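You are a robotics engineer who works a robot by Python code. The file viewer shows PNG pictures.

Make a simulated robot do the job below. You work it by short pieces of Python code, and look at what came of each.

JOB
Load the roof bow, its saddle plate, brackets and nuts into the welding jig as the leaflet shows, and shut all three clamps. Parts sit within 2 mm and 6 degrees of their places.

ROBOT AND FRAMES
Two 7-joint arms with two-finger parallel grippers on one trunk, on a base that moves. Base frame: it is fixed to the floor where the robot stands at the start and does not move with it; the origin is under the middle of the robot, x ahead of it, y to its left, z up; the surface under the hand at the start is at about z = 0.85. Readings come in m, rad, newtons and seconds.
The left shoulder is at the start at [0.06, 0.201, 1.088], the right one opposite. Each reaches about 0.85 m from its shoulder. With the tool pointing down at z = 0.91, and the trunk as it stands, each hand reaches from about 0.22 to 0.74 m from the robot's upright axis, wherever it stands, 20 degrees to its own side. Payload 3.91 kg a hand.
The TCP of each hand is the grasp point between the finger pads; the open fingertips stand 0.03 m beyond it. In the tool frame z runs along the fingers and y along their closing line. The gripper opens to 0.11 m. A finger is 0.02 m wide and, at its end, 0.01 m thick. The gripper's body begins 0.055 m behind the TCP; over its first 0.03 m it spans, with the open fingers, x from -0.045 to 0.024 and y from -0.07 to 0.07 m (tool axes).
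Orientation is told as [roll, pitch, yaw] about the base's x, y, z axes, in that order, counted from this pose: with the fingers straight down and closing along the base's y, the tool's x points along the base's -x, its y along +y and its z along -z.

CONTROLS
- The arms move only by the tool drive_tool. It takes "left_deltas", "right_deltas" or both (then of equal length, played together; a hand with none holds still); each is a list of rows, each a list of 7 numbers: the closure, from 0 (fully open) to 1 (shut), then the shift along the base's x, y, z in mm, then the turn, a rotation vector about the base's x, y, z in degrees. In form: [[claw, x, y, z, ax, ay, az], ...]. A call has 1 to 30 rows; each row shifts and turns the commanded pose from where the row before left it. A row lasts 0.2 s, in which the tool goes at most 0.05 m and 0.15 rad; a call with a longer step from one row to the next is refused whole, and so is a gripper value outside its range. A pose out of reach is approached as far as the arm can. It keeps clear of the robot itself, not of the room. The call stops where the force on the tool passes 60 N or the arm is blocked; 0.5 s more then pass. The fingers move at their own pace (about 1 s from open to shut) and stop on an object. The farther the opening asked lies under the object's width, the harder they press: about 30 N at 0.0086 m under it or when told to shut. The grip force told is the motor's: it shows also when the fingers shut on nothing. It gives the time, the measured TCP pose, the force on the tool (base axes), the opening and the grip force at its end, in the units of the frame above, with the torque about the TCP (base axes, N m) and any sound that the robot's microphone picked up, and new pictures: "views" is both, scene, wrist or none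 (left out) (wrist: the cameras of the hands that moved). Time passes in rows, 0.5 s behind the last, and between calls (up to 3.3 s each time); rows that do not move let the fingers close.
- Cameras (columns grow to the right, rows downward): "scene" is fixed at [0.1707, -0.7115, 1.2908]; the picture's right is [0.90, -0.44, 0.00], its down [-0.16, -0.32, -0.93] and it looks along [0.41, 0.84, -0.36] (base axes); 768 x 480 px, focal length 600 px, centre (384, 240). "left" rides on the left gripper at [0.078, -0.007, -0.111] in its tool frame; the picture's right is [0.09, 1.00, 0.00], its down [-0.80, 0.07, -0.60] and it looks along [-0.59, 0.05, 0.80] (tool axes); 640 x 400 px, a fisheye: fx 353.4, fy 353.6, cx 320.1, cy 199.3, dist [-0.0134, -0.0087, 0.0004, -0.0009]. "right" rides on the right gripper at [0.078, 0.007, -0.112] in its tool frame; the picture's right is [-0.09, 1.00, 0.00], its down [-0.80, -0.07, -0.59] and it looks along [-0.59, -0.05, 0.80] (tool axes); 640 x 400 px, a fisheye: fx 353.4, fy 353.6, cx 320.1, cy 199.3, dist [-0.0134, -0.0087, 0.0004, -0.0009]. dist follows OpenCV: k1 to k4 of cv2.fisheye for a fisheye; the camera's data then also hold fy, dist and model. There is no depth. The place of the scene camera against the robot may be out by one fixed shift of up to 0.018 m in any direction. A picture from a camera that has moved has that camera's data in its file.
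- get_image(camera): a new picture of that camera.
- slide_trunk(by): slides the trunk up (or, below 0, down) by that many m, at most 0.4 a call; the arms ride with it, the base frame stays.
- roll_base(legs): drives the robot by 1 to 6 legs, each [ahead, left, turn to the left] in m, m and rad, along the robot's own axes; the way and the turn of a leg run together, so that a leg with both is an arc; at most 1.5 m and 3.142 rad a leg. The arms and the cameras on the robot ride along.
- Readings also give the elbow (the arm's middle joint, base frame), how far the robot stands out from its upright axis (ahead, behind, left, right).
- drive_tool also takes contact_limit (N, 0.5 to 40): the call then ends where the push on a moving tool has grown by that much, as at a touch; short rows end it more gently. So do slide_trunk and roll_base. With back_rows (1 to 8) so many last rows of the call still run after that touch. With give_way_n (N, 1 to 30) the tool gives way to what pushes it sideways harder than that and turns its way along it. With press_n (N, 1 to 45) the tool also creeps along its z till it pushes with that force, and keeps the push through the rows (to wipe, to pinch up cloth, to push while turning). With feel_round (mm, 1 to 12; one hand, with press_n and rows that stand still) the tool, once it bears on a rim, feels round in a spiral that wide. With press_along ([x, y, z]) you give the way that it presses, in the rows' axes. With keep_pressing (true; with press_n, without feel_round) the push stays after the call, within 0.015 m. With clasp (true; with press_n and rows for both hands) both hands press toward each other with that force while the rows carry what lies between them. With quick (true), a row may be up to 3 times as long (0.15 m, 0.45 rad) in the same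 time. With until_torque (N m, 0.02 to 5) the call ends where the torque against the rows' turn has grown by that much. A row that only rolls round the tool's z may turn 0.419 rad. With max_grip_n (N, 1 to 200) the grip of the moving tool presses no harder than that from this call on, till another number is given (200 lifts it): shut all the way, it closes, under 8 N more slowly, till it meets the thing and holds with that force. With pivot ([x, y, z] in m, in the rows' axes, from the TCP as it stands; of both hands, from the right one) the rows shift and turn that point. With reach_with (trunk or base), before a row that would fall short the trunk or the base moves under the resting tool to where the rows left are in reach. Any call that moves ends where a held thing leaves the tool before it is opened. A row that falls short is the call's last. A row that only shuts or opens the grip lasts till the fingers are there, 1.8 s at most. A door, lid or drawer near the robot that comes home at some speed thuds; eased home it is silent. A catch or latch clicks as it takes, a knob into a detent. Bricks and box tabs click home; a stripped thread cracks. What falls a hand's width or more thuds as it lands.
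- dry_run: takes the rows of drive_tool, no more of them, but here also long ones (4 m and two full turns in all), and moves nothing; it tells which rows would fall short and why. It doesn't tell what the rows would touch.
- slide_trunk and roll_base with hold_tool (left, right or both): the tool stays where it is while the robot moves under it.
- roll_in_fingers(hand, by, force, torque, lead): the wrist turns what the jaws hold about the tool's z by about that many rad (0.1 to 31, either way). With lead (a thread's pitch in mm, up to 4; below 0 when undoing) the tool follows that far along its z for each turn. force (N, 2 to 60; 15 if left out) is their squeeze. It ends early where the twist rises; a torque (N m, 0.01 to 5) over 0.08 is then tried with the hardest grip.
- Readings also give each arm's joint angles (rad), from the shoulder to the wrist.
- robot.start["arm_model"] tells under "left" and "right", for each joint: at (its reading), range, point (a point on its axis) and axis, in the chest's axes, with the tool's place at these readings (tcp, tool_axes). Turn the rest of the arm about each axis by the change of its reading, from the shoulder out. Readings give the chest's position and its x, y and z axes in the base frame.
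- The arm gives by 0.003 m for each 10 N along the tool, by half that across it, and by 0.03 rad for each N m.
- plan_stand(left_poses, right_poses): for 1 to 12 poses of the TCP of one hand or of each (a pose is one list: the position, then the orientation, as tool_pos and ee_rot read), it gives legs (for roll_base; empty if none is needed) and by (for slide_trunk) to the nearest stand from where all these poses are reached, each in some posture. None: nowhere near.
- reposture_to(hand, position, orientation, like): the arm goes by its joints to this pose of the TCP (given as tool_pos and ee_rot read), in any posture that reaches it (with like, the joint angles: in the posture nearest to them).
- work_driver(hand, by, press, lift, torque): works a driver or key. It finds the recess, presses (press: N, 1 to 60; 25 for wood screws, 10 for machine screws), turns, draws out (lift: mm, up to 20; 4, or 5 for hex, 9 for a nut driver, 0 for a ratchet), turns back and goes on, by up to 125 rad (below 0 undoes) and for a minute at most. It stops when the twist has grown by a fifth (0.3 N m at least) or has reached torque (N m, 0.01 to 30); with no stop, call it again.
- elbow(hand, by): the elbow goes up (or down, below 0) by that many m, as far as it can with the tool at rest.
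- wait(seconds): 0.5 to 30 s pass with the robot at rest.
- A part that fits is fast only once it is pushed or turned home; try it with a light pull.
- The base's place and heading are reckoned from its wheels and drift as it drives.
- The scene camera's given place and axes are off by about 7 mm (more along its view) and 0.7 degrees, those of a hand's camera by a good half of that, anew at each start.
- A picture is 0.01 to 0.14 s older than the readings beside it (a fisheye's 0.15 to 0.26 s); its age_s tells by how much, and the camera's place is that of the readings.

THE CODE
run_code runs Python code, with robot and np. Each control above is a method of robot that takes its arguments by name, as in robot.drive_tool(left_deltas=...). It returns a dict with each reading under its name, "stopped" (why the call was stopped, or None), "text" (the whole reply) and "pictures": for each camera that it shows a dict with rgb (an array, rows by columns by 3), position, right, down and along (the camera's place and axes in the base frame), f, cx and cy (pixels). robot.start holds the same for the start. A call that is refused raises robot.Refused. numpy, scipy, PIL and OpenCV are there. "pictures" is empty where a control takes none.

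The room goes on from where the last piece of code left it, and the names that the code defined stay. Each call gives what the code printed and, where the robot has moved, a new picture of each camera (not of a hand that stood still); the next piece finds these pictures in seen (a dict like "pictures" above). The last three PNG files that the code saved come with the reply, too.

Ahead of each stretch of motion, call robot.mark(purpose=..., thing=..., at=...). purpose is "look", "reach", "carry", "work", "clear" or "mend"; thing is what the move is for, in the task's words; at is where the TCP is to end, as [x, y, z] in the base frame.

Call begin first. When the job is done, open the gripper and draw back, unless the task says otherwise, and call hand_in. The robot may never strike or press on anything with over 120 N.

Request:
begin()

```text
The code runs in /workdir/runs/start0.
t: 0.0
left_tool_pos: [0.3689, 0.3311, 1.173]
left_ee_rot: [0.0, 0.003, 0.001]
left_force: [0.1, 0.5, -0.9]
left_torque: [-0.01, -0.02, 0.02]
left_finger_gap: 0.11
left_grip_force: 0.0
left_joint angles: [0.086, -0.01, 0.017, 1.646, -0.351, 1.487, -0.042]
left_elbow: [0.0557, 0.3173, 1.4051]
right_tool_pos: [0.5313, -0.2002, 1.0849]
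right_ee_rot: [-0.001, 0.0, 0.002]
right_force: [0.6, -0.8, -0.4]
right_torque: [0.01, 0.04, -0.02]
right_finger_gap: 0.1099
right_grip_force: 0.1
right_joint angles: [-0.161, 0.552, -0.017, 1.33, -0.347, 1.326, 0.239]
right_elbow: [0.2346, -0.2738, 1.369]
trunk travel left (down, up): [-0.532, 0.058]
robot x, y, heading: [-0.0017, 0.0013, -0.002]
stands out: [0.576, 0.287, 0.4, 0.34]
chest position: [0.002, 0.0002, 1.0879]
chest axes: [[1.0, 0.0, -0.0017], [0.0, 1.0, -0.0003], [0.0017, 0.0003, 1.0]]
at 0 s; pictures: scene, right, left
```

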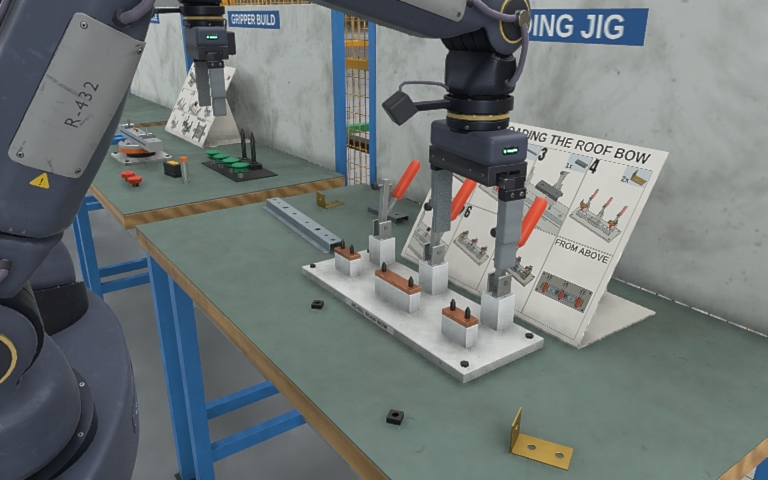

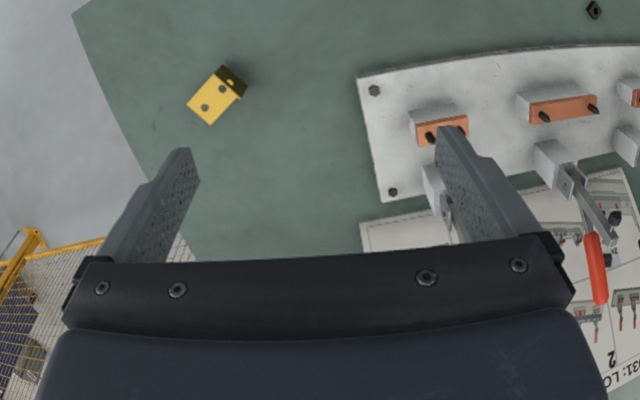

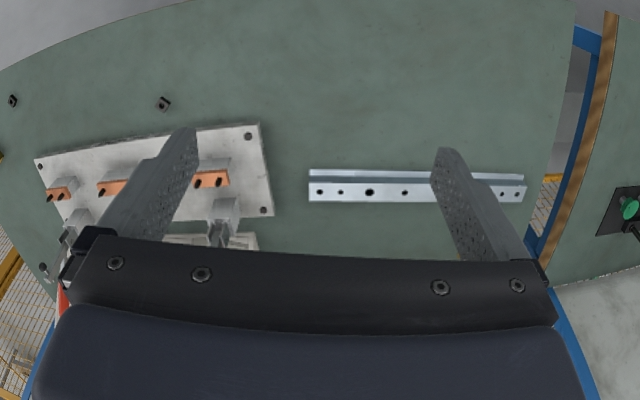

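```python
import cv2, os
from PIL import Image
print(robot.start.keys())
print(robot.start['text'])
P=robot.start['pictures']
for k,v in P.items():
    print(k,{a:b for a,b in v.items() if a!='rgb'})
def crop(p,box,s,name):
    im=Image.fromarray(p['rgb'] if isinstance(p,dict) else p).crop(box)
    im=im.resize((int(im.width*s),int(im.height*s)),Image.BICUBIC); im.save(name)
crop(P['scene'],(400,110,690,360),4,'a.png')
crop(P['scene'],(240,150,560,400),4,'b.png')
print(robot.start['arm_model'])
```

```text
dict_keys(['stopped', 'text', 't', 'left_tool_pos', 'left_ee_rot', 'left_force', 'left_torque', 'left_finger_gap', 'left_grip_force', 'left_joint angles', 'left_elbow', 'right_tool_pos', 'right_ee_rot', 'right_force', 'right_torque', 'right_finger_gap', 'right_grip_force', 'right_joint angles', 'right_elbow', 'trunk travel left (down, up)', 'robot x, y, heading', 'stands out', 'chest position', 'chest axes', 'pictures', 'arm_model'])
t: 0.0
left_tool_pos: [0.3689, 0.3311, 1.173]
left_ee_rot: [0.0, 0.003, 0.001]
left_force: [0.1, 0.5, -0.9]
left_torque: [-0.01, -0.02, 0.02]
left_finger_gap: 0.11
left_grip_force: 0.0
left_joint angles: [0.086, -0.01, 0.017, 1.646, -0.351, 1.487, -0.042]
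left_elbow: [0.0557, 0.3173, 1.4051]
right_tool_pos: [0.5313, -0.2002, 1.0849]
right_ee_rot: [-0.001, 0.0, 0.002]
right_force: [0.6, -0.8, -0.4]
right_torque: [0.01, 0.04, -0.02]
right_finger_gap: 0.1099
right_grip_force: 0.1
right_joint angles: [-0.161, 0.552, -0.017, 1.33, -0.347, 1.326, 0.239]
right_elbow: [0.2346, -0.2738, 1.369]
trunk travel left (down, up): [-0.532, 0.058]
robot x, y, heading: [-0.0017, 0.0013, -0.002]
stands out: [0.576, 0.287, 0.4, 0.34]
chest position: [0.002, 0.0002, 1.0879]
chest axes: [[1.0, 0.0, -0.0017], [0.0, 1.0, -0.0003], [0.0017, 0.0003, 1.0]]
scene {'position': array([ 0.1707, -0.7115,  1.2908]), 'right': array([ 0.8976, -0.4409,  0.    ]), 'down': array([-0.158 , -0.3217, -0.9335]), 'along': array([ 0.4116,  0.8379, -0.3585]), 'f': 600.1, 'cx': 384.0, 'cy': 240.0, 'age_s': 0.056}
right {'position': array([ 0.4529, -0.1942,  1.1971]), 'right': array([ 8.720e-02,  9.962e-01, -8.000e-04]), 'down': array([ 0.802 , -0.0697,  0.5932]), 'along': array([ 0.5909, -0.0523, -0.805 ]), 'f': 353.4, 'cx': 320.1, 'cy': 199.3, 'fy': 353.6, 'dist': array([-0.0134, -0.0087,  0.0004, -0.0009]), 'model': 'fisheye', 'age_s': 0.186}
left {'position': array([0.2915, 0.3239, 1.2843]), 'right': array([-0.0872,  0.9962, -0.    ]), 'down': array([0.8021, 0.0702, 0.5931]), 'along': array([ 0.5908,  0.0517, -0.8052]), 'f': 353.4, 'cx': 320.1, 'cy': 199.3, 'fy': 353.6, 'dist': array([-0.0134, -0.0087,  0.0004, -0.0009]), 'model': 'fisheye', 'age_s': 0.166}
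{'left': {'at': [0.085, -0.00995, 0.01763, 1.6455, -0.35011, 1.48615, -0.04119], 'range': [[-2.25147, 2.25147], [-1.46608, 2.05949], [-2.56563, 2.56563], [0.03491, 2.6529], [-2.86234, 2.86234], [-2.00713, 2.00713], [-3.00197, 3.00197]], 'point': [[0.0584, 0.1459, -0.1508], [0.0582, 0.2011, 0.0004], [0.057, 0.2357, 0.0957], [0.0543, 0.3166, 0.318], [0.1537, 0.3207, 0.3098], [0.365, 0.3294, 0.2924], [0.3652, 0.3295, 0.2224]], 'axis': [[-0.0016, 0.3426, 0.9395], [-0.0844, 0.9361, -0.3415], [0.0115, -0.3418, -0.9397], [-0.0669, 0.9374, -0.3418], [-0.9958, -0.0411, 0.0822], [-0.0412, 0.9992, 0.0001], [-0.0024, -0.0002, 1.0]], 'slides': [False, False, False, False, False, False, False], 'tcp': [0.3655, 0.3295, 0.0874], 'tool_axes': [[-1.0, 0.0, -0.0024], [0.0, 1.0, 0.0002], [0.0024, 0.0002, -1.0]]}, 'right': {'at': [-0.15987, 0.55205, -0.01798, 1.32994, -0.3468, 1.32558, 0.23981], 'range': [[-2.25147, 2.25147], [-1.46608, 2.05949], [-2.56563, 2.56563], [0.03491, 2.6529], [-2.86234, 2.86234], [-2.00713, 2.00713], [-3.00197, 3.00197]], 'point': [[0.0584, -0.1465, -0.1509], [0.0582, -0.2017, 0.0003], [0.1106, -0.2234, 0.0843], [0.2327, -0.274, 0.2805], [0.3269, -0.2509, 0.2566], [0.5269, -0.2018, 0.2057], [0.5271, -0.2017, 0.1357]], 'axis': [[0.0016, 0.3432, -0.9393], [-0.1598, 0.9273, 0.3385], [0.5164, -0.2137, 0.8293], [-0.1447, 0.9327, 0.3305], [0.9428, 0.2313, -0.24], [-0.2381, 0.9712, 0.0005], [0.0027, 0.0012, -1.0]], 'slides': [False, False, False, False, False, False, False], 'tcp': [0.5275, -0.2016, 0.0007], 'tool_axes': [[-1.0, -0.0005, -0.0027], [-0.0005, 1.0, 0.0012], [0.0027, 0.0012, -1.0]]}}
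at 0 s; pictures: a.png, b.png
```

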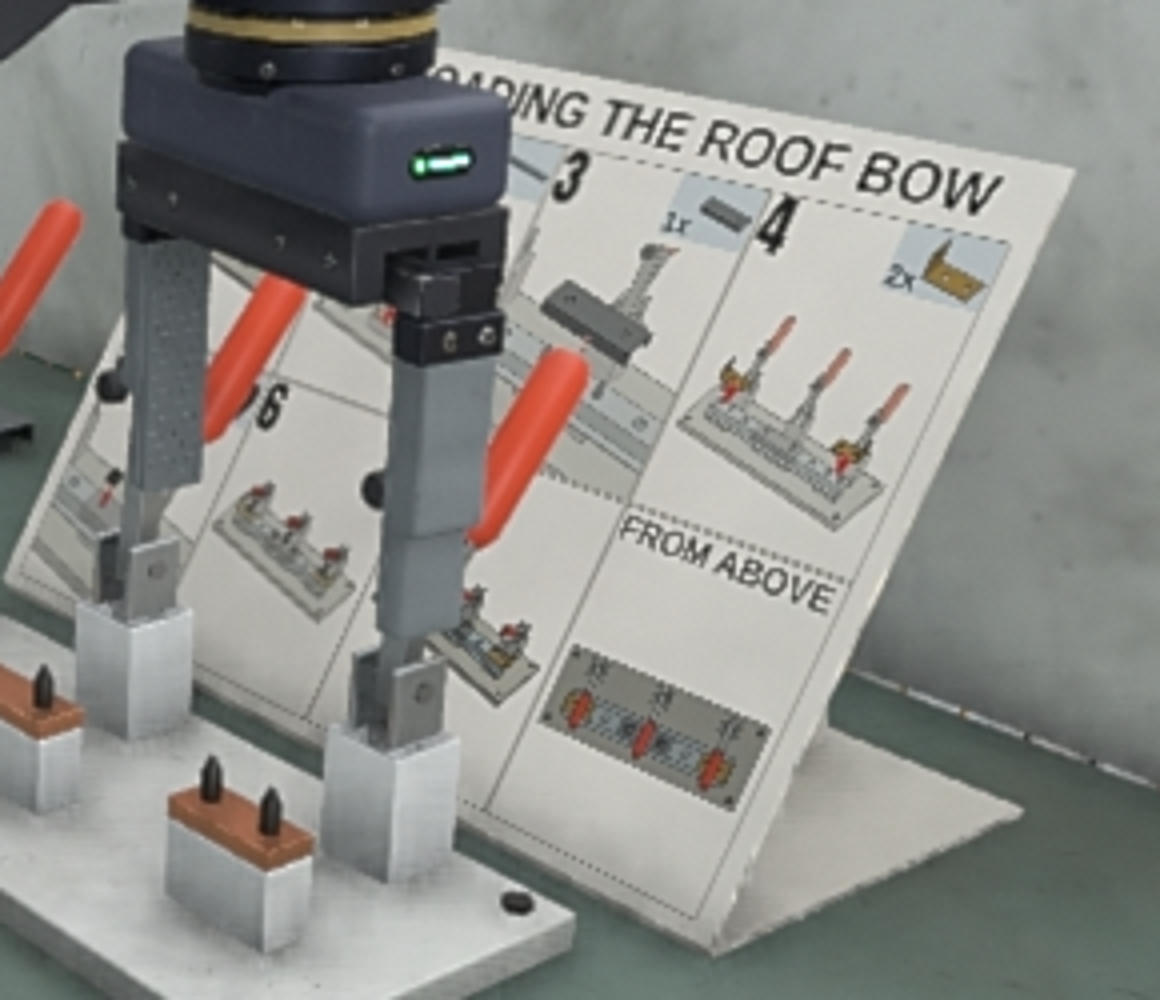

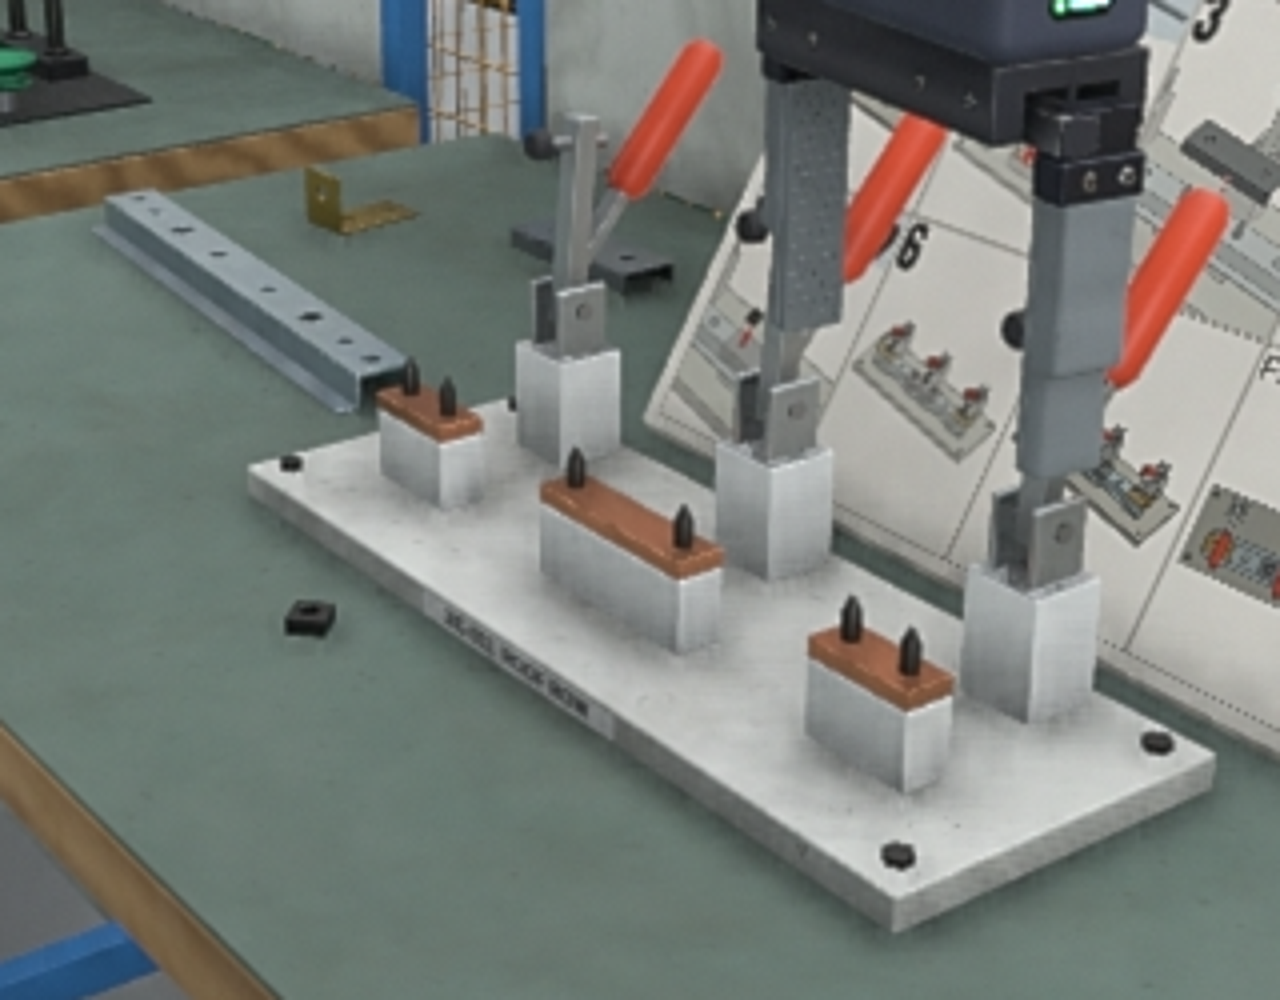

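```python
def ray(p,u,v):
    if p.get('model')=='fisheye':
        K=np.array([[p['f'],0,p['cx']],[0,p['fy'],p['cy']],[0,0,1]])
        x=(u-p['cx'])/p['f']; y=(v-p['cy'])/p['fy']
        td=np.hypot(x,y); k=p['dist']; th=td
        for i in range(20):
            f=th*(1+k[0]*th**2+k[1]*th**4+k[2]*th**6+k[3]*th**8)-td
            df=1+3*k[0]*th**2+5*k[1]*th**4+7*k[2]*th**6+9*k[3]*th**8
            th-=f/df
        s=np.sin(th)/max(td,1e-9)
        d=np.array([x*s,y*s,np.cos(th)])
    else:
        d=np.array([(u-p['cx'])/p['f'],(v-p['cy'])/p['f'],1.]); d/=np.linalg.norm(d)
    w=d[0]*np.array(p['right'])+d[1]*np.array(p['down'])+d[2]*np.array(p['along'])
    return np.array(p['position']),w/np.linalg.norm(w)
def proj(p,X):
    X=np.atleast_2d(X)-np.array(p['position'])
    x=X@np.array(p['right']);y=X@np.array(p['down']);z=X@np.array(p['along'])
    if p.get('model')=='fisheye':
        r=np.hypot(x,y); th=np.arctan2(r,z);k=p['dist']
        td=th*(1+k[0]*th**2+k[1]*th**4+k[2]*th**6+k[3]*th**8)
        return np.stack([p['cx']+p['f']*td*x/np.maximum(r,1e-9),p['cy']+p['fy']*td*y/np.maximum(r,1e-9)],-1)
    return np.stack([p['cx']+p['f']*x/z,p['cy']+p['f']*y/z],-1)
def onz(p,u,v,z):
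    o,d=ray(p,u,v); return o+d*(z-o[2])/d[2]
def tri(obs):
    A=np.zeros((3,3));b=np.zeros(3);R=[]
    for p,u,v in obs:
        o,d=ray(p,u,v);M=np.eye(3)-np.outer(d,d);A+=M;b+=M@o;R.append((M,o))
    X=np.linalg.solve(A,b)
    return X,[round(float(np.linalg.norm(M@(X-o))*1000),1) for M,o in R]
def cropg(p,box,s,name,step=10):
    from PIL import ImageDraw
    im=Image.fromarray(p['rgb'] if isinstance(p,dict) else p).crop(box)
    im=im.resize((int(im.width*s),int(im.height*s)),Image.BICUBIC)
    d=ImageDraw.Draw(im)
    for x in range((box[0]//step+1)*step,box[2],step):
        X=(x-box[0]+.5)*s; d.line([(X,0),(X,6)],fill=(255,255,0)); d.text((X-8,8),str(x),fill=(255,255,0))
    for y in range((box[1]//step+1)*step,box[3],step):
        Y=(y-box[1]+.5)*s; d.line([(0,Y),(6,Y)],fill=(255,255,0)); d.text((8,Y-5),str(y),fill=(255,255,0))
    im.save(name)
np.set_printoptions(precision=4,suppress=True)
cropg(P['right'],(340,0,640,400),3,'a.png',20)
cropg(P['left'],(0,80,290,290),4,'b.png',20)
cropg(P['left'],(290,130,550,250),5,'c.png',20)
```

```text
at 0 s; pictures: a.png, b.png, c.png
```

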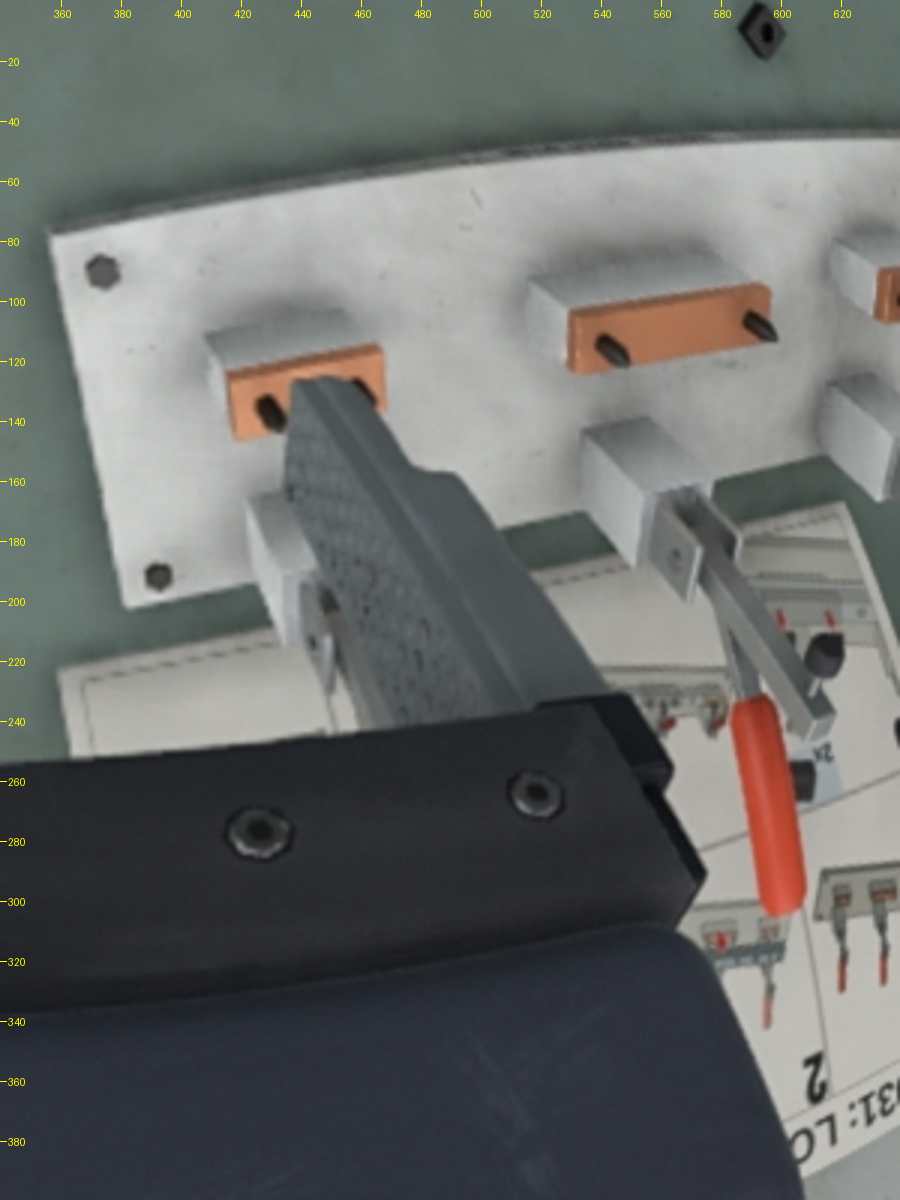

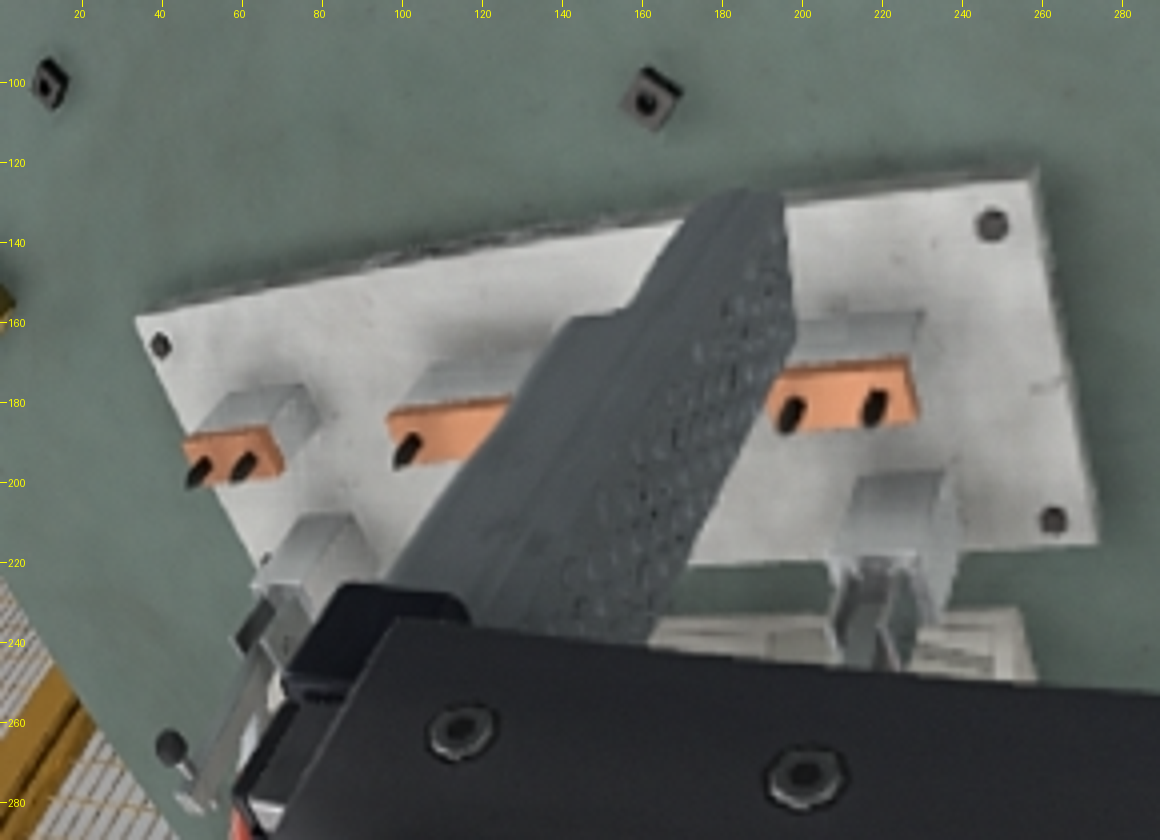

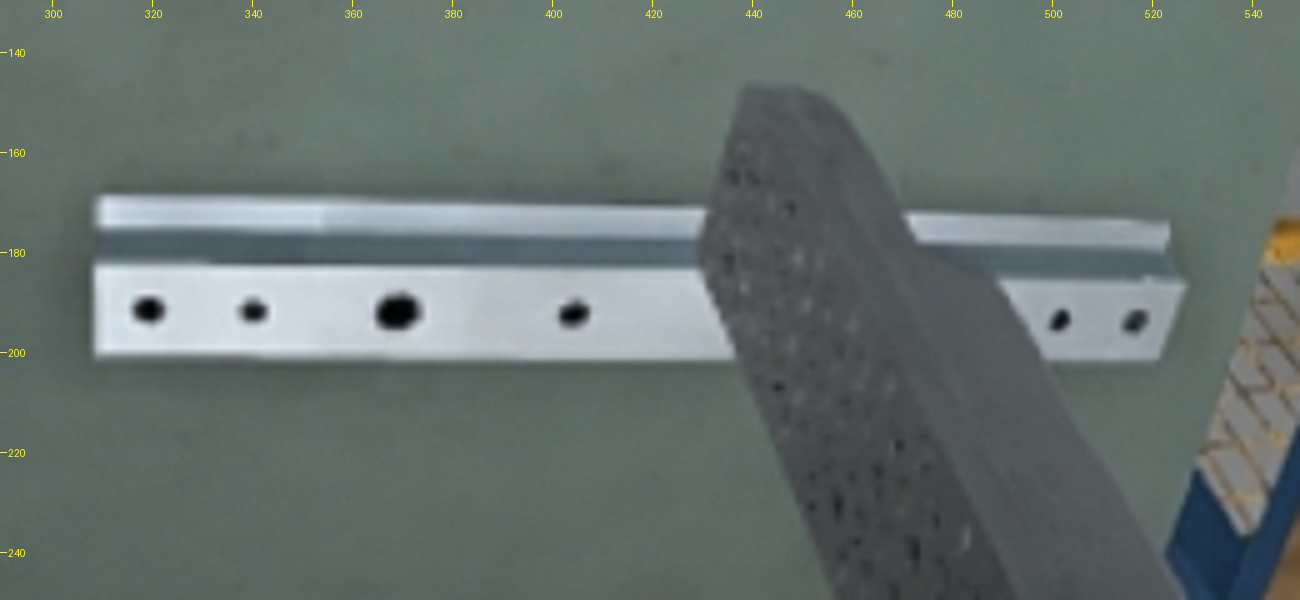

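```python
S,R,L=P['scene'],P['right'],P['left']
print('A',tri([(S,464,363.3),(R,373.5,89.7),(L,39.7,165.7)]), tri([(R,373.5,89.7),(L,39.7,165.7)]))
print('B',tri([(S,528.8,335),(R,392.3,191.5)]))
print('C',tri([(S,312.3,265.3),(L,247.3,135.5)]))
print('nutL',tri([(S,317.2,302.3),(L,160.8,105.0),(R,595,10.5)]))
print('nutR',tri([(S,395,414.5),(L,10.5,101.0)]))
print('pin3 tip',tri([(S,410.3,275.5),(L,98,196),(R,548.5,121)]))
print('pin4 tip',tri([(S,383.5,261.5),(R,598,113)]))
print('pin1 tip',tri([(S,467.3,306.3),(L,46,201),(R,433,143)]))
print('pin2 tip',tri([(S,452.3,298),(L,57.5,199)]))
print('pin5 tip',tri([(S,351.2,243.7),(L,195.5,188)]))
print('pin6 tip',tri([(S,342,238.7),(L,216.7,186.5)]))
print('bow h1',tri([(S,332.2,239),(L,319.2,191.3)]))
print('bow h8',tri([(S,274.2,199),(L,516.5,193.7)]))
for u,v in [(319.2,191.3),(340,191.7),(369,191.7),(404.2,192.3),(501.3,193.4),(516.5,193.7)]: print(onz(L,u,v,0.872))
for n,(u,v) in dict(brL=(330,203),saddle=(388,215),brR=(543,452),leafR=(578,347),leafL=(401,255)).items(): print(n,onz(S,u,v,0.85))
print('handle mid tip', onz(R,601,302,1.05))
cropg(S,(480,390,600,480),8,'a.png');cropg(R,(170,50,270,140),8,'b.png');cropg(S,(300,150,440,270),8,'c.png')
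```

```text
A (array([ 0.5673, -0.1514,  0.8611]), [5.3, 1.9, 3.6]) (array([ 0.5689, -0.1515,  0.864 ]), [0.6, 0.6])
B (array([ 0.6921, -0.1287,  0.8585]), [4.5, 4.5])
C (array([0.4999, 0.2448, 0.8591]), [5.0, 5.0])
nutL (array([0.4628, 0.1202, 0.8513]), [6.0, 4.2, 3.0])
nutR (array([ 0.4416, -0.1966,  0.8517]), [3.9, 3.9])
pin3 tip (array([0.5793, 0.0196, 0.9168]), [6.4, 3.9, 2.8])
pin4 tip (array([0.5758, 0.1099, 0.9006]), [2.2, 2.2])
pin1 tip (array([ 0.6005, -0.1044,  0.9166]), [6.2, 3.5, 3.0])
pin2 tip (array([ 0.5935, -0.0745,  0.9156]), [4.0, 4.0])
pin5 tip (array([0.5515, 0.1833, 0.915 ]), [5.6, 5.6])
pin6 tip (array([0.5467, 0.2131, 0.9149]), [5.7, 5.7])
bow h1 (array([0.58  , 0.3487, 0.8621]), [5.7, 5.7])
bow h8 (array([0.5559, 0.6721, 0.86  ]), [6.0, 6.0])
[0.58   0.3479 0.872 ]
[0.5781 0.3775 0.872 ]
[0.5744 0.4191 0.872 ]
[0.5707 0.4713 0.872 ]
[0.5576 0.6341 0.872 ]
[0.5553 0.6641 0.872 ]
brL [0.6695 0.603  0.85  ]
saddle [0.7557 0.4585 0.85  ]
brR [ 0.5509 -0.3225  0.85  ]
leafR [ 0.7363 -0.1758  0.85  ]
leafL [0.6707 0.2321 0.85  ]
handle mid tip [0.7123 0.065  1.05  ]
at 0 s; pictures: a.png, b.png, c.png
```

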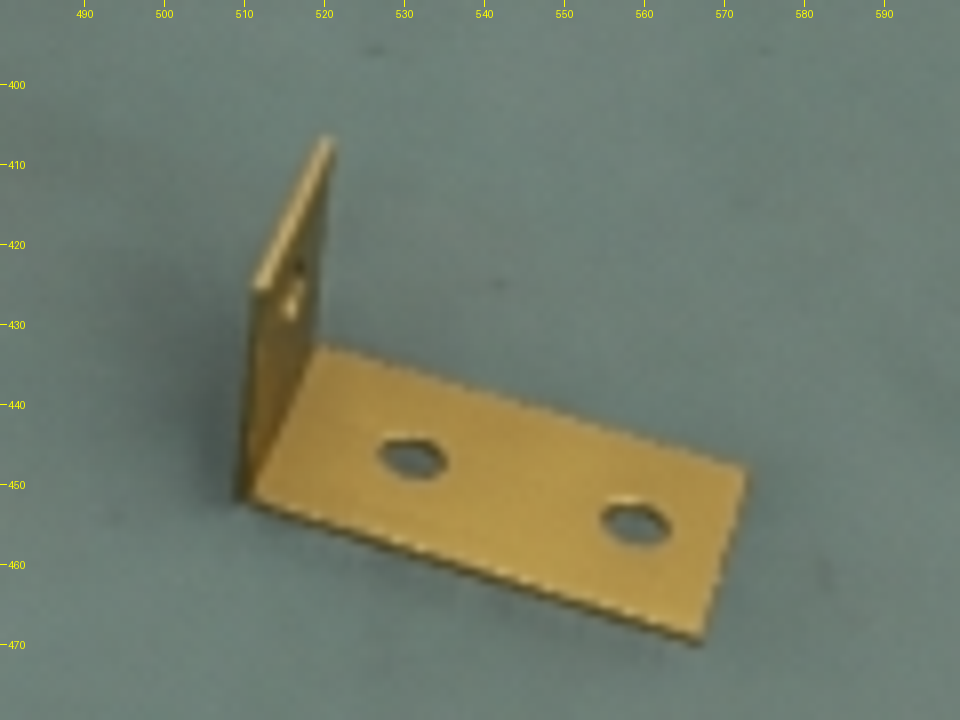

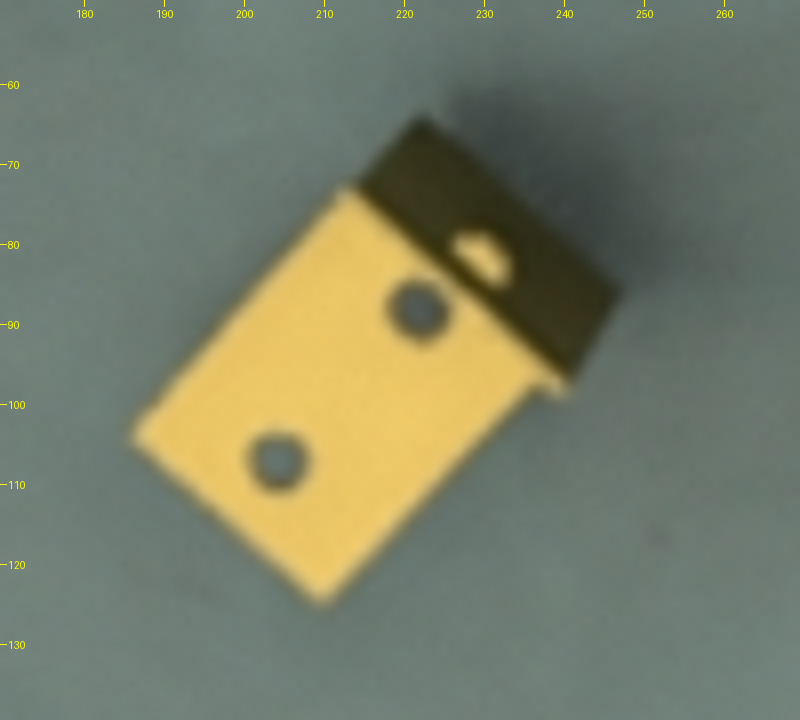

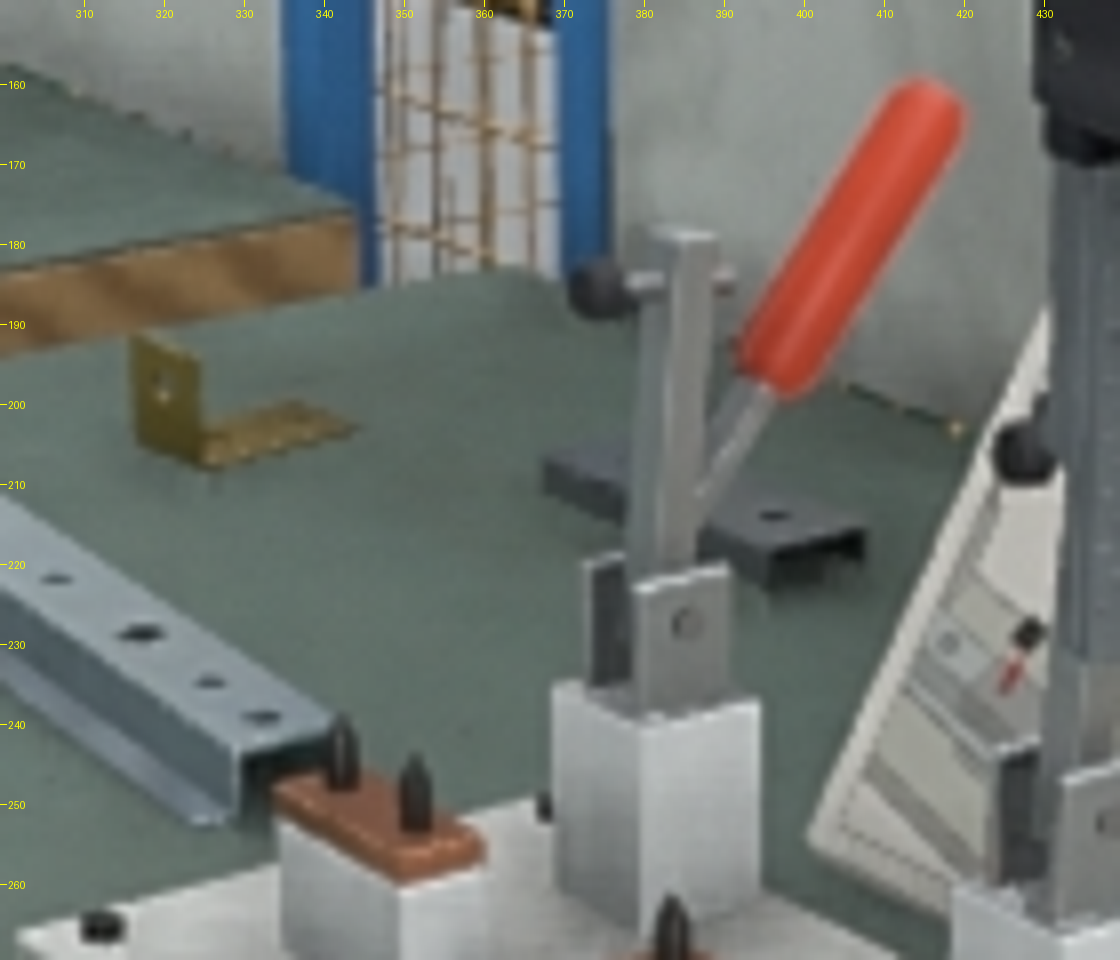

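```python
for n,(u,v,z) in dict(corner=(136,226,.85),edge=(388,475,.85),farL=(366,184,.85),rightedge=(760,441,.85)).items(): print(n,onz(S,u,v,z))
print('R corner',onz(R,72,14,.85),'L edge',onz(L,0,68,.85),onz(L,180,2,.85),onz(L,575,5,.85))
print('leaf top right',ray(S,668.5,152))
# jig frame
jc=np.array([0.5736,0.0543,0]); ja=np.radians(9.6); ju=np.array([np.cos(ja),np.sin(ja),0]); jv=np.array([-np.sin(ja),np.cos(ja),0])
def onplane(p,u,v,P0,n):
    o,d=ray(p,u,v); return o+d*((P0-o)@n)/(d@n)
def J(X): return np.array([(X-jc)@ju,(X-jc)@jv,X[2]])
for n,(u,v) in dict(pivot=(382,226),armtop=(385,178.5),pad=(371,185.5),htip=(415.5,161),hbase=(396,196),post=(381,235.5)).items():
    print(n,J(onplane(S,u,v,jc+jv*0.146,jv)))
print('leaf', J(onplane(S,668.5,152,jc+jv*-0.2,jv)),J(onz(S,578,347,.85)),J(onz(S,401,255,.85)))
for n,(u,v,z) in dict(s1=(367.3,206.5,.86),s2=(395.5,219,.86),s3=(407.8,215.5,.86),b1=(317,205,.848),b2=(325.5,208,.848),b3=(344,203,.848),b4=(335.5,199.7,.848)).items(): print(n,onz(S,u,v,z))
h=np.pi/2
lp=[[0.568,0.47,0.885,0,0,h],[0.755,0.45,0.885,0,0,0],[0.65,0.60,0.89,0,0,h],[0.573,0.054,0.92,0,0,h+.17],[0.545,0.23,0.94,0,0,.17],[0.46,0.12,0.885,0,0,0]]
rp=[[0.535,-0.30,0.89,0,0,0.7],[0.44,-0.2,0.885,0,0,0],[0.6,-0.12,0.94,0,0,.17]]
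print(robot.plan_stand(left_poses=lp,right_poses=rp))
cropg(S,(0,200,320,480),3,'a.png',20)
```

```text
corner [0.2287 0.6337 0.85  ]
edge [ 0.3873 -0.2799  0.85  ]
farL [0.8195 0.7197 0.85  ]
rightedge [ 0.7756 -0.4134  0.85  ]
R corner [ 0.4282 -0.47    0.85  ] L edge [ 0.3821 -0.2132  0.85  ] [0.3249 0.1537 0.85  ] [0.2428 0.6778 0.85  ]
leaf top right (array([ 0.1707, -0.7115,  1.2908]), array([ 0.7706,  0.6056, -0.1985]))
pivot [0.0711 0.146  0.9244]
armtop [0.0778 0.146  1.0121]
pad [0.0476 0.146  1.0043]
htip [0.1461 0.146  1.034 ]
hbase [0.1024 0.146  0.9755]
post [0.0689 0.146  0.9065]
leaf [ 0.3713 -0.2     1.0841] [ 0.1221 -0.254   0.85  ] [0.1253 0.1591 0.85  ]
s1 [0.7267 0.5091 0.86  ]
s2 [0.7449 0.4    0.86  ]
s3 [0.7807 0.4093 0.86  ]
b1 [0.6376 0.6078 0.848 ]
b2 [0.6476 0.5766 0.848 ]
b3 [0.7026 0.5938 0.848 ]
b4 [0.6941 0.6284 0.848 ]
{'stopped': None, 'text': 'legs: [[0.225, 0.15, 0.0]]\nby: -0.2', 'legs': [[0.225, 0.15, 0.0]], 'by': -0.2, 'pictures': {}}
at 0 s; pictures: scene, a.png
```

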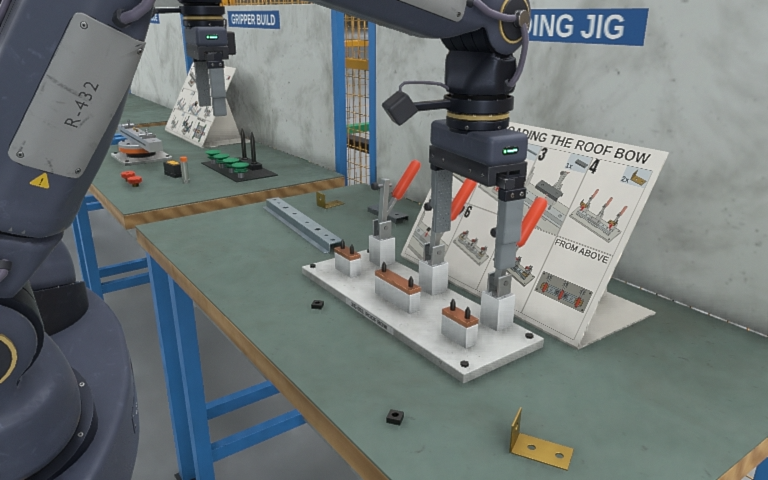

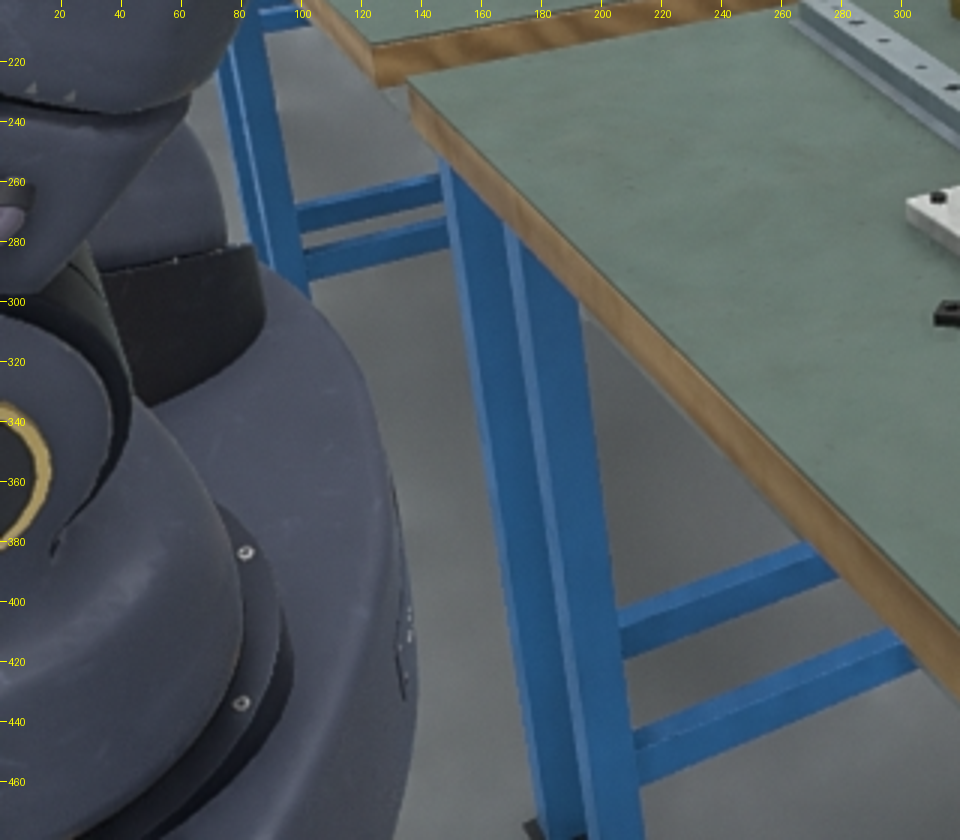

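```python
from scipy.spatial.transform import Rotation as Rot
from scipy.optimize import least_squares
ey=np.array([0,1.,0])
for n,(u,v) in dict(chest=(76,205),hip=(63,240),knee=(98,420),base=(139,430),base2=(120,335),base3=(88,288)).items():
    print(n,[onplane(S,u,v,np.array([0,y,0]),ey) for y in (-0.1,0,0.1,0.2,0.3)])
print('leg',onz(S,172,280,0.7),onz(S,178,476,0.0))
AM=robot.start['arm_model']
def fk(hand,q):
    m=AM[hand];Rm=np.eye(3);t=np.zeros(3)
    for i in range(7):
        a=np.array(m['axis'][i]);p=np.array(m['point'][i]);Ri=Rot.from_rotvec(a*(q[i]-m['at'][i])).as_matrix()
        t=Rm@(p-Ri@p)+t;Rm=Rm@Ri
    return Rm@np.array(m['tcp'])+t,Rm@np.array(m['tool_axes']).T
R0=np.diag([-1.,1,-1])
def Rt(rpy): return Rot.from_euler('xyz',rpy).as_matrix()@R0
def Ryp(yaw,pitch=0,roll=0): return Rt(np.radians([roll,pitch,yaw]))
m=AM['left'];sh=np.array(m['point'][1])
for q4 in (0.035,0.2,0.4,0.6,0.8,1.0):
    q=list(m['at']);q[3]=q4;p,Rr=fk('left',q);print(q4,np.linalg.norm(p-Rr[:,2]*0.205-sh))
T={'left':dict(bow=([0.568,0.50,0.885],Ryp(94,20)),sad=([0.755,0.465,0.882],Ryp(102,20)),br=([0.645,0.595,0.89],Ryp(10)),jig=([0.573,0.07,0.92],Ryp(100,20)),jl=([0.545,0.23,0.94],Ryp(10)),nut=([0.46,0.12,0.882],Ryp(10)),hm=([0.70,0.075,1.02],Ryp(10,-30)),hl=([0.68,0.22,1.02],Ryp(10,-30))),
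'right':dict(br=([0.535,-0.30,0.89],Ryp(40)),nut=([0.44,-0.2,0.882],Ryp(0)),jr=([0.6,-0.12,0.94],Ryp(10)),jn=([0.58,0.02,0.94],Ryp(10)),hr=([0.73,-0.07,1.02],Ryp(10,-30)))}
for st in [(0,0,0),(0.08,0.18,0),(0.1,0.15,0),(0.07,0.2,-10),(0.08,0.17,-10)]:
    Rb=Rot.from_euler('z',st[2],degrees=True).as_matrix();print(st)
    for hd in T:
        s=Rb@np.array(AM[hd]['point'][1])+np.array([st[0],st[1],1.088])
        print('  ',hd,{k:round(float(np.linalg.norm(np.array(p)-Rr[:,2]*.205-s)),3) for k,(p,Rr) in T[hd].items()})
print(Ryp(100,20))
```

```text
chest [array([ 0.1482, -0.1   ,  1.1191]), array([0.1445, 0.    , 1.091 ]), array([0.1408, 0.1   , 1.063 ]), array([0.1371, 0.2   , 1.0349]), array([0.1335, 0.3   , 1.0068])]
hip [array([ 0.1317, -0.1   ,  1.0866]), array([0.1253, 0.    , 1.0532]), array([0.1189, 0.1   , 1.0199]), array([0.1125, 0.2   , 0.9865]), array([0.1061, 0.3   , 0.9531])]
knee [array([ 0.1298, -0.1   ,  0.8805]), array([0.1232, 0.    , 0.8134]), array([0.1165, 0.1   , 0.7463]), array([0.1098, 0.2   , 0.6792]), array([0.1031, 0.3   , 0.6121])]
base [array([ 0.1674, -0.1   ,  0.8542]), array([0.1669, 0.    , 0.7828]), array([0.1664, 0.1   , 0.7114]), array([0.1658, 0.2   , 0.64  ]), array([0.1653, 0.3   , 0.5686])]
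base2 [array([ 0.1655, -0.1   ,  0.9752]), array([0.1647, 0.    , 0.9236]), array([0.1638, 0.1   , 0.872 ]), array([0.163 , 0.2   , 0.8204]), array([0.1622, 0.3   , 0.7687])]
base3 [array([ 0.1447, -0.1   ,  1.0335]), array([0.1404, 0.    , 0.9915]), array([0.1362, 0.1   , 0.9494]), array([0.1319, 0.2   , 0.9073]), array([0.1277, 0.3   , 0.8653])]
leg [0.2886 0.6537 0.7   ] [0.2442 0.8232 0.    ]
0.035 0.6498995945994956
0.2 0.6467607116992805
0.4 0.6370714616174411
0.6 0.6210276902515999
0.8 0.5987905882604088
1.0 0.5705837336882351
(0, 0, 0)
   left {'bow': 0.625, 'sad': 0.759, 'br': 0.707, 'jig': 0.507, 'jl': 0.491, 'nut': 0.41, 'hm': 0.57, 'hl': 0.532}
   right {'br': 0.487, 'nut': 0.382, 'jr': 0.551, 'jn': 0.57, 'hr': 0.592}
(0.08, 0.18, 0)
   left {'bow': 0.465, 'sad': 0.621, 'br': 0.55, 'jig': 0.488, 'jl': 0.438, 'nut': 0.414, 'hm': 0.574, 'hl': 0.488}
   right {'br': 0.485, 'nut': 0.351, 'jr': 0.476, 'jn': 0.447, 'hr': 0.507}
(0.1, 0.15, 0)
   left {'bow': 0.46, 'sad': 0.61, 'br': 0.545, 'jig': 0.456, 'jl': 0.409, 'nut': 0.38, 'hm': 0.541, 'hl': 0.46}
   right {'br': 0.451, 'nut': 0.318, 'jr': 0.451, 'jn': 0.432, 'hr': 0.485}
(0.07, 0.2, -10)
   left {'bow': 0.44, 'sad': 0.596, 'br': 0.525, 'jig': 0.471, 'jl': 0.418, 'nut': 0.401, 'hm': 0.559, 'hl': 0.469}
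   right {'br': 0.53, 'nut': 0.397, 'jr': 0.523, 'jn': 0.492, 'hr': 0.553}
(0.08, 0.17, -10)
   left {'bow': 0.445, 'sad': 0.595, 'br': 0.529, 'jig': 0.447, 'jl': 0.398, 'nut': 0.373, 'hm': 0.533, 'hl': 0.449}
   right {'br': 0.506, 'nut': 0.374, 'jr': 0.507, 'jn': 0.485, 'hr': 0.54}
[[ 0.1632 -0.9848  0.0594]
 [-0.9254 -0.1736 -0.3368]
 [ 0.342   0.     -0.9397]]
at 0 s; pictures: none, as the robot has not moved
```

```python
LOG=[('start',robot.start,dict(P))]
robot.mark(purpose='reach',thing='roof bow',at=[0.468,0.488,1.173])
r=robot.roll_base(legs=[[0.064,0.193,-0.087]])
print(r['text'])
def snap(tag,r,cams=('scene','left','right')):
    pics={}
    for c in cams:
        g=robot.get_image(camera=c); pics[c]=g['pictures'][c]
    LOG.append((tag,r,pics)); return pics
P1=snap('stand',r)
print(robot.get_image(camera='left').keys())
```

```text
t: 2.0
left_tool_pos: [0.4635, 0.4944, 1.1729]
left_ee_rot: [-0.002, 0.001, -0.078]
left_force: [-0.3, 1.3, -0.4]
left_torque: [-0.01, -0.01, -0.02]
left_finger_gap: 0.11
left_grip_force: 0.1
left_joint angles: [0.086, -0.01, 0.017, 1.644, -0.349, 1.489, -0.042]
left_elbow: [0.1528, 0.5076, 1.4061]
right_tool_pos: [0.5839, -0.0481, 1.0864]
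right_ee_rot: [0.001, 0.003, -0.077]
right_force: [-0.2, 0.3, 0.3]
right_torque: [-0.02, -0.01, -0.01]
right_finger_gap: 0.1099
right_grip_force: 0.2
right_joint angles: [-0.161, 0.552, -0.017, 1.33, -0.347, 1.328, 0.239]
right_elbow: [0.2827, -0.0986, 1.3678]
trunk travel left (down, up): [-0.532, 0.058]
robot x, y, heading: [0.0699, 0.1927, -0.078]
stands out: [0.577, 0.287, 0.401, 0.34]
chest position: [0.0717, 0.1945, 1.0866]
chest axes: [[0.9969, -0.0784, -0.0018], [0.0784, 0.9969, -0.0005], [0.0018, 0.0004, 1.0]]
dict_keys(['stopped', 'text', 'taken', 'pictures'])
at 2 s; pictures: scene, right, left
```

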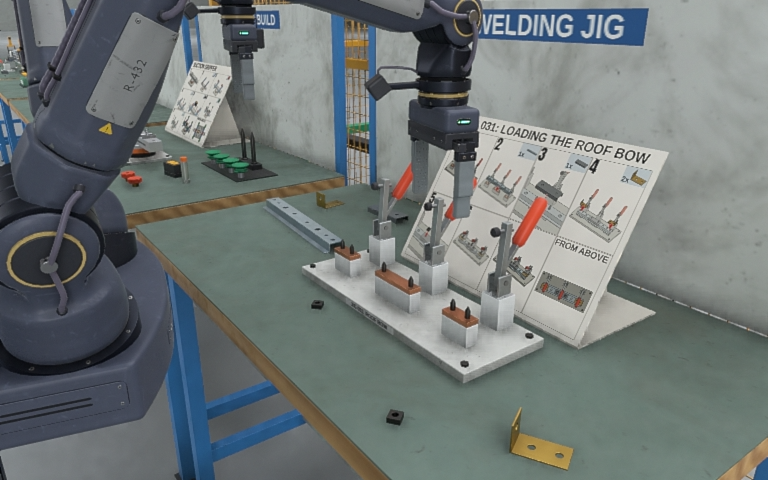

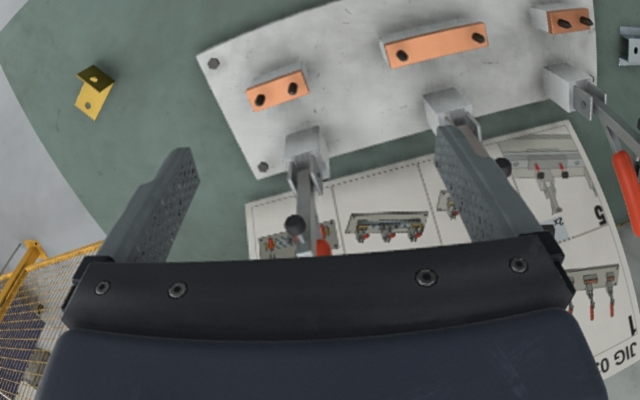

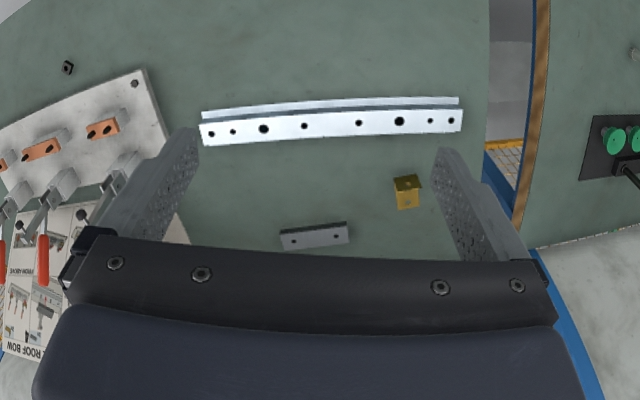

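```python
def avg(c,n=6):
    ps=[robot.get_image(camera=c)['pictures'][c] for i in range(n)]
    p=dict(ps[-1]); p['rgb']=np.clip(np.mean([q['rgb'].astype(float) for q in ps],0)+.5,0,255).astype(np.uint8); return p
P1={c:avg(c) for c in ('scene','left','right')}
S1,L1,R1=P1['scene'],P1['left'],P1['right']
def rect(p,O,U,V,w,h,s):
    a,b=np.meshgrid(np.arange(int(w*s))/s,np.arange(int(h*s))/s)
    X=O+a[...,None]*U+b[...,None]*V
    uv=proj(p,X.reshape(-1,3)).reshape(a.shape+(2,)).astype(np.float32)
    return cv2.remap(p['rgb'],uv[...,0],uv[...,1],cv2.INTER_LANCZOS4)
BR=onz(S,578,347,.85);BL=onz(S,401,255,.85);TR=onplane(S,668.5,152,BR,jv)
print(BR,BL,TR)
U=(BR-BL);w=np.linalg.norm(U);U/=w;V=BR-TR;hh=np.linalg.norm(V);V/=hh;O=TR-U*w
for n,p in (('a',S1),('b',R1),('c',L1)):
    Image.fromarray(rect(p,O-U*.02-V*.01,U,V,w+.04,hh+.02,3000)).save(n+'.png')
```

```text
[ 0.7363 -0.1758  0.85  ] [0.6707 0.2321 0.85  ] [ 0.8843 -0.1507  1.107 ]
at 2 s; pictures: a.png, b.png, c.png
```

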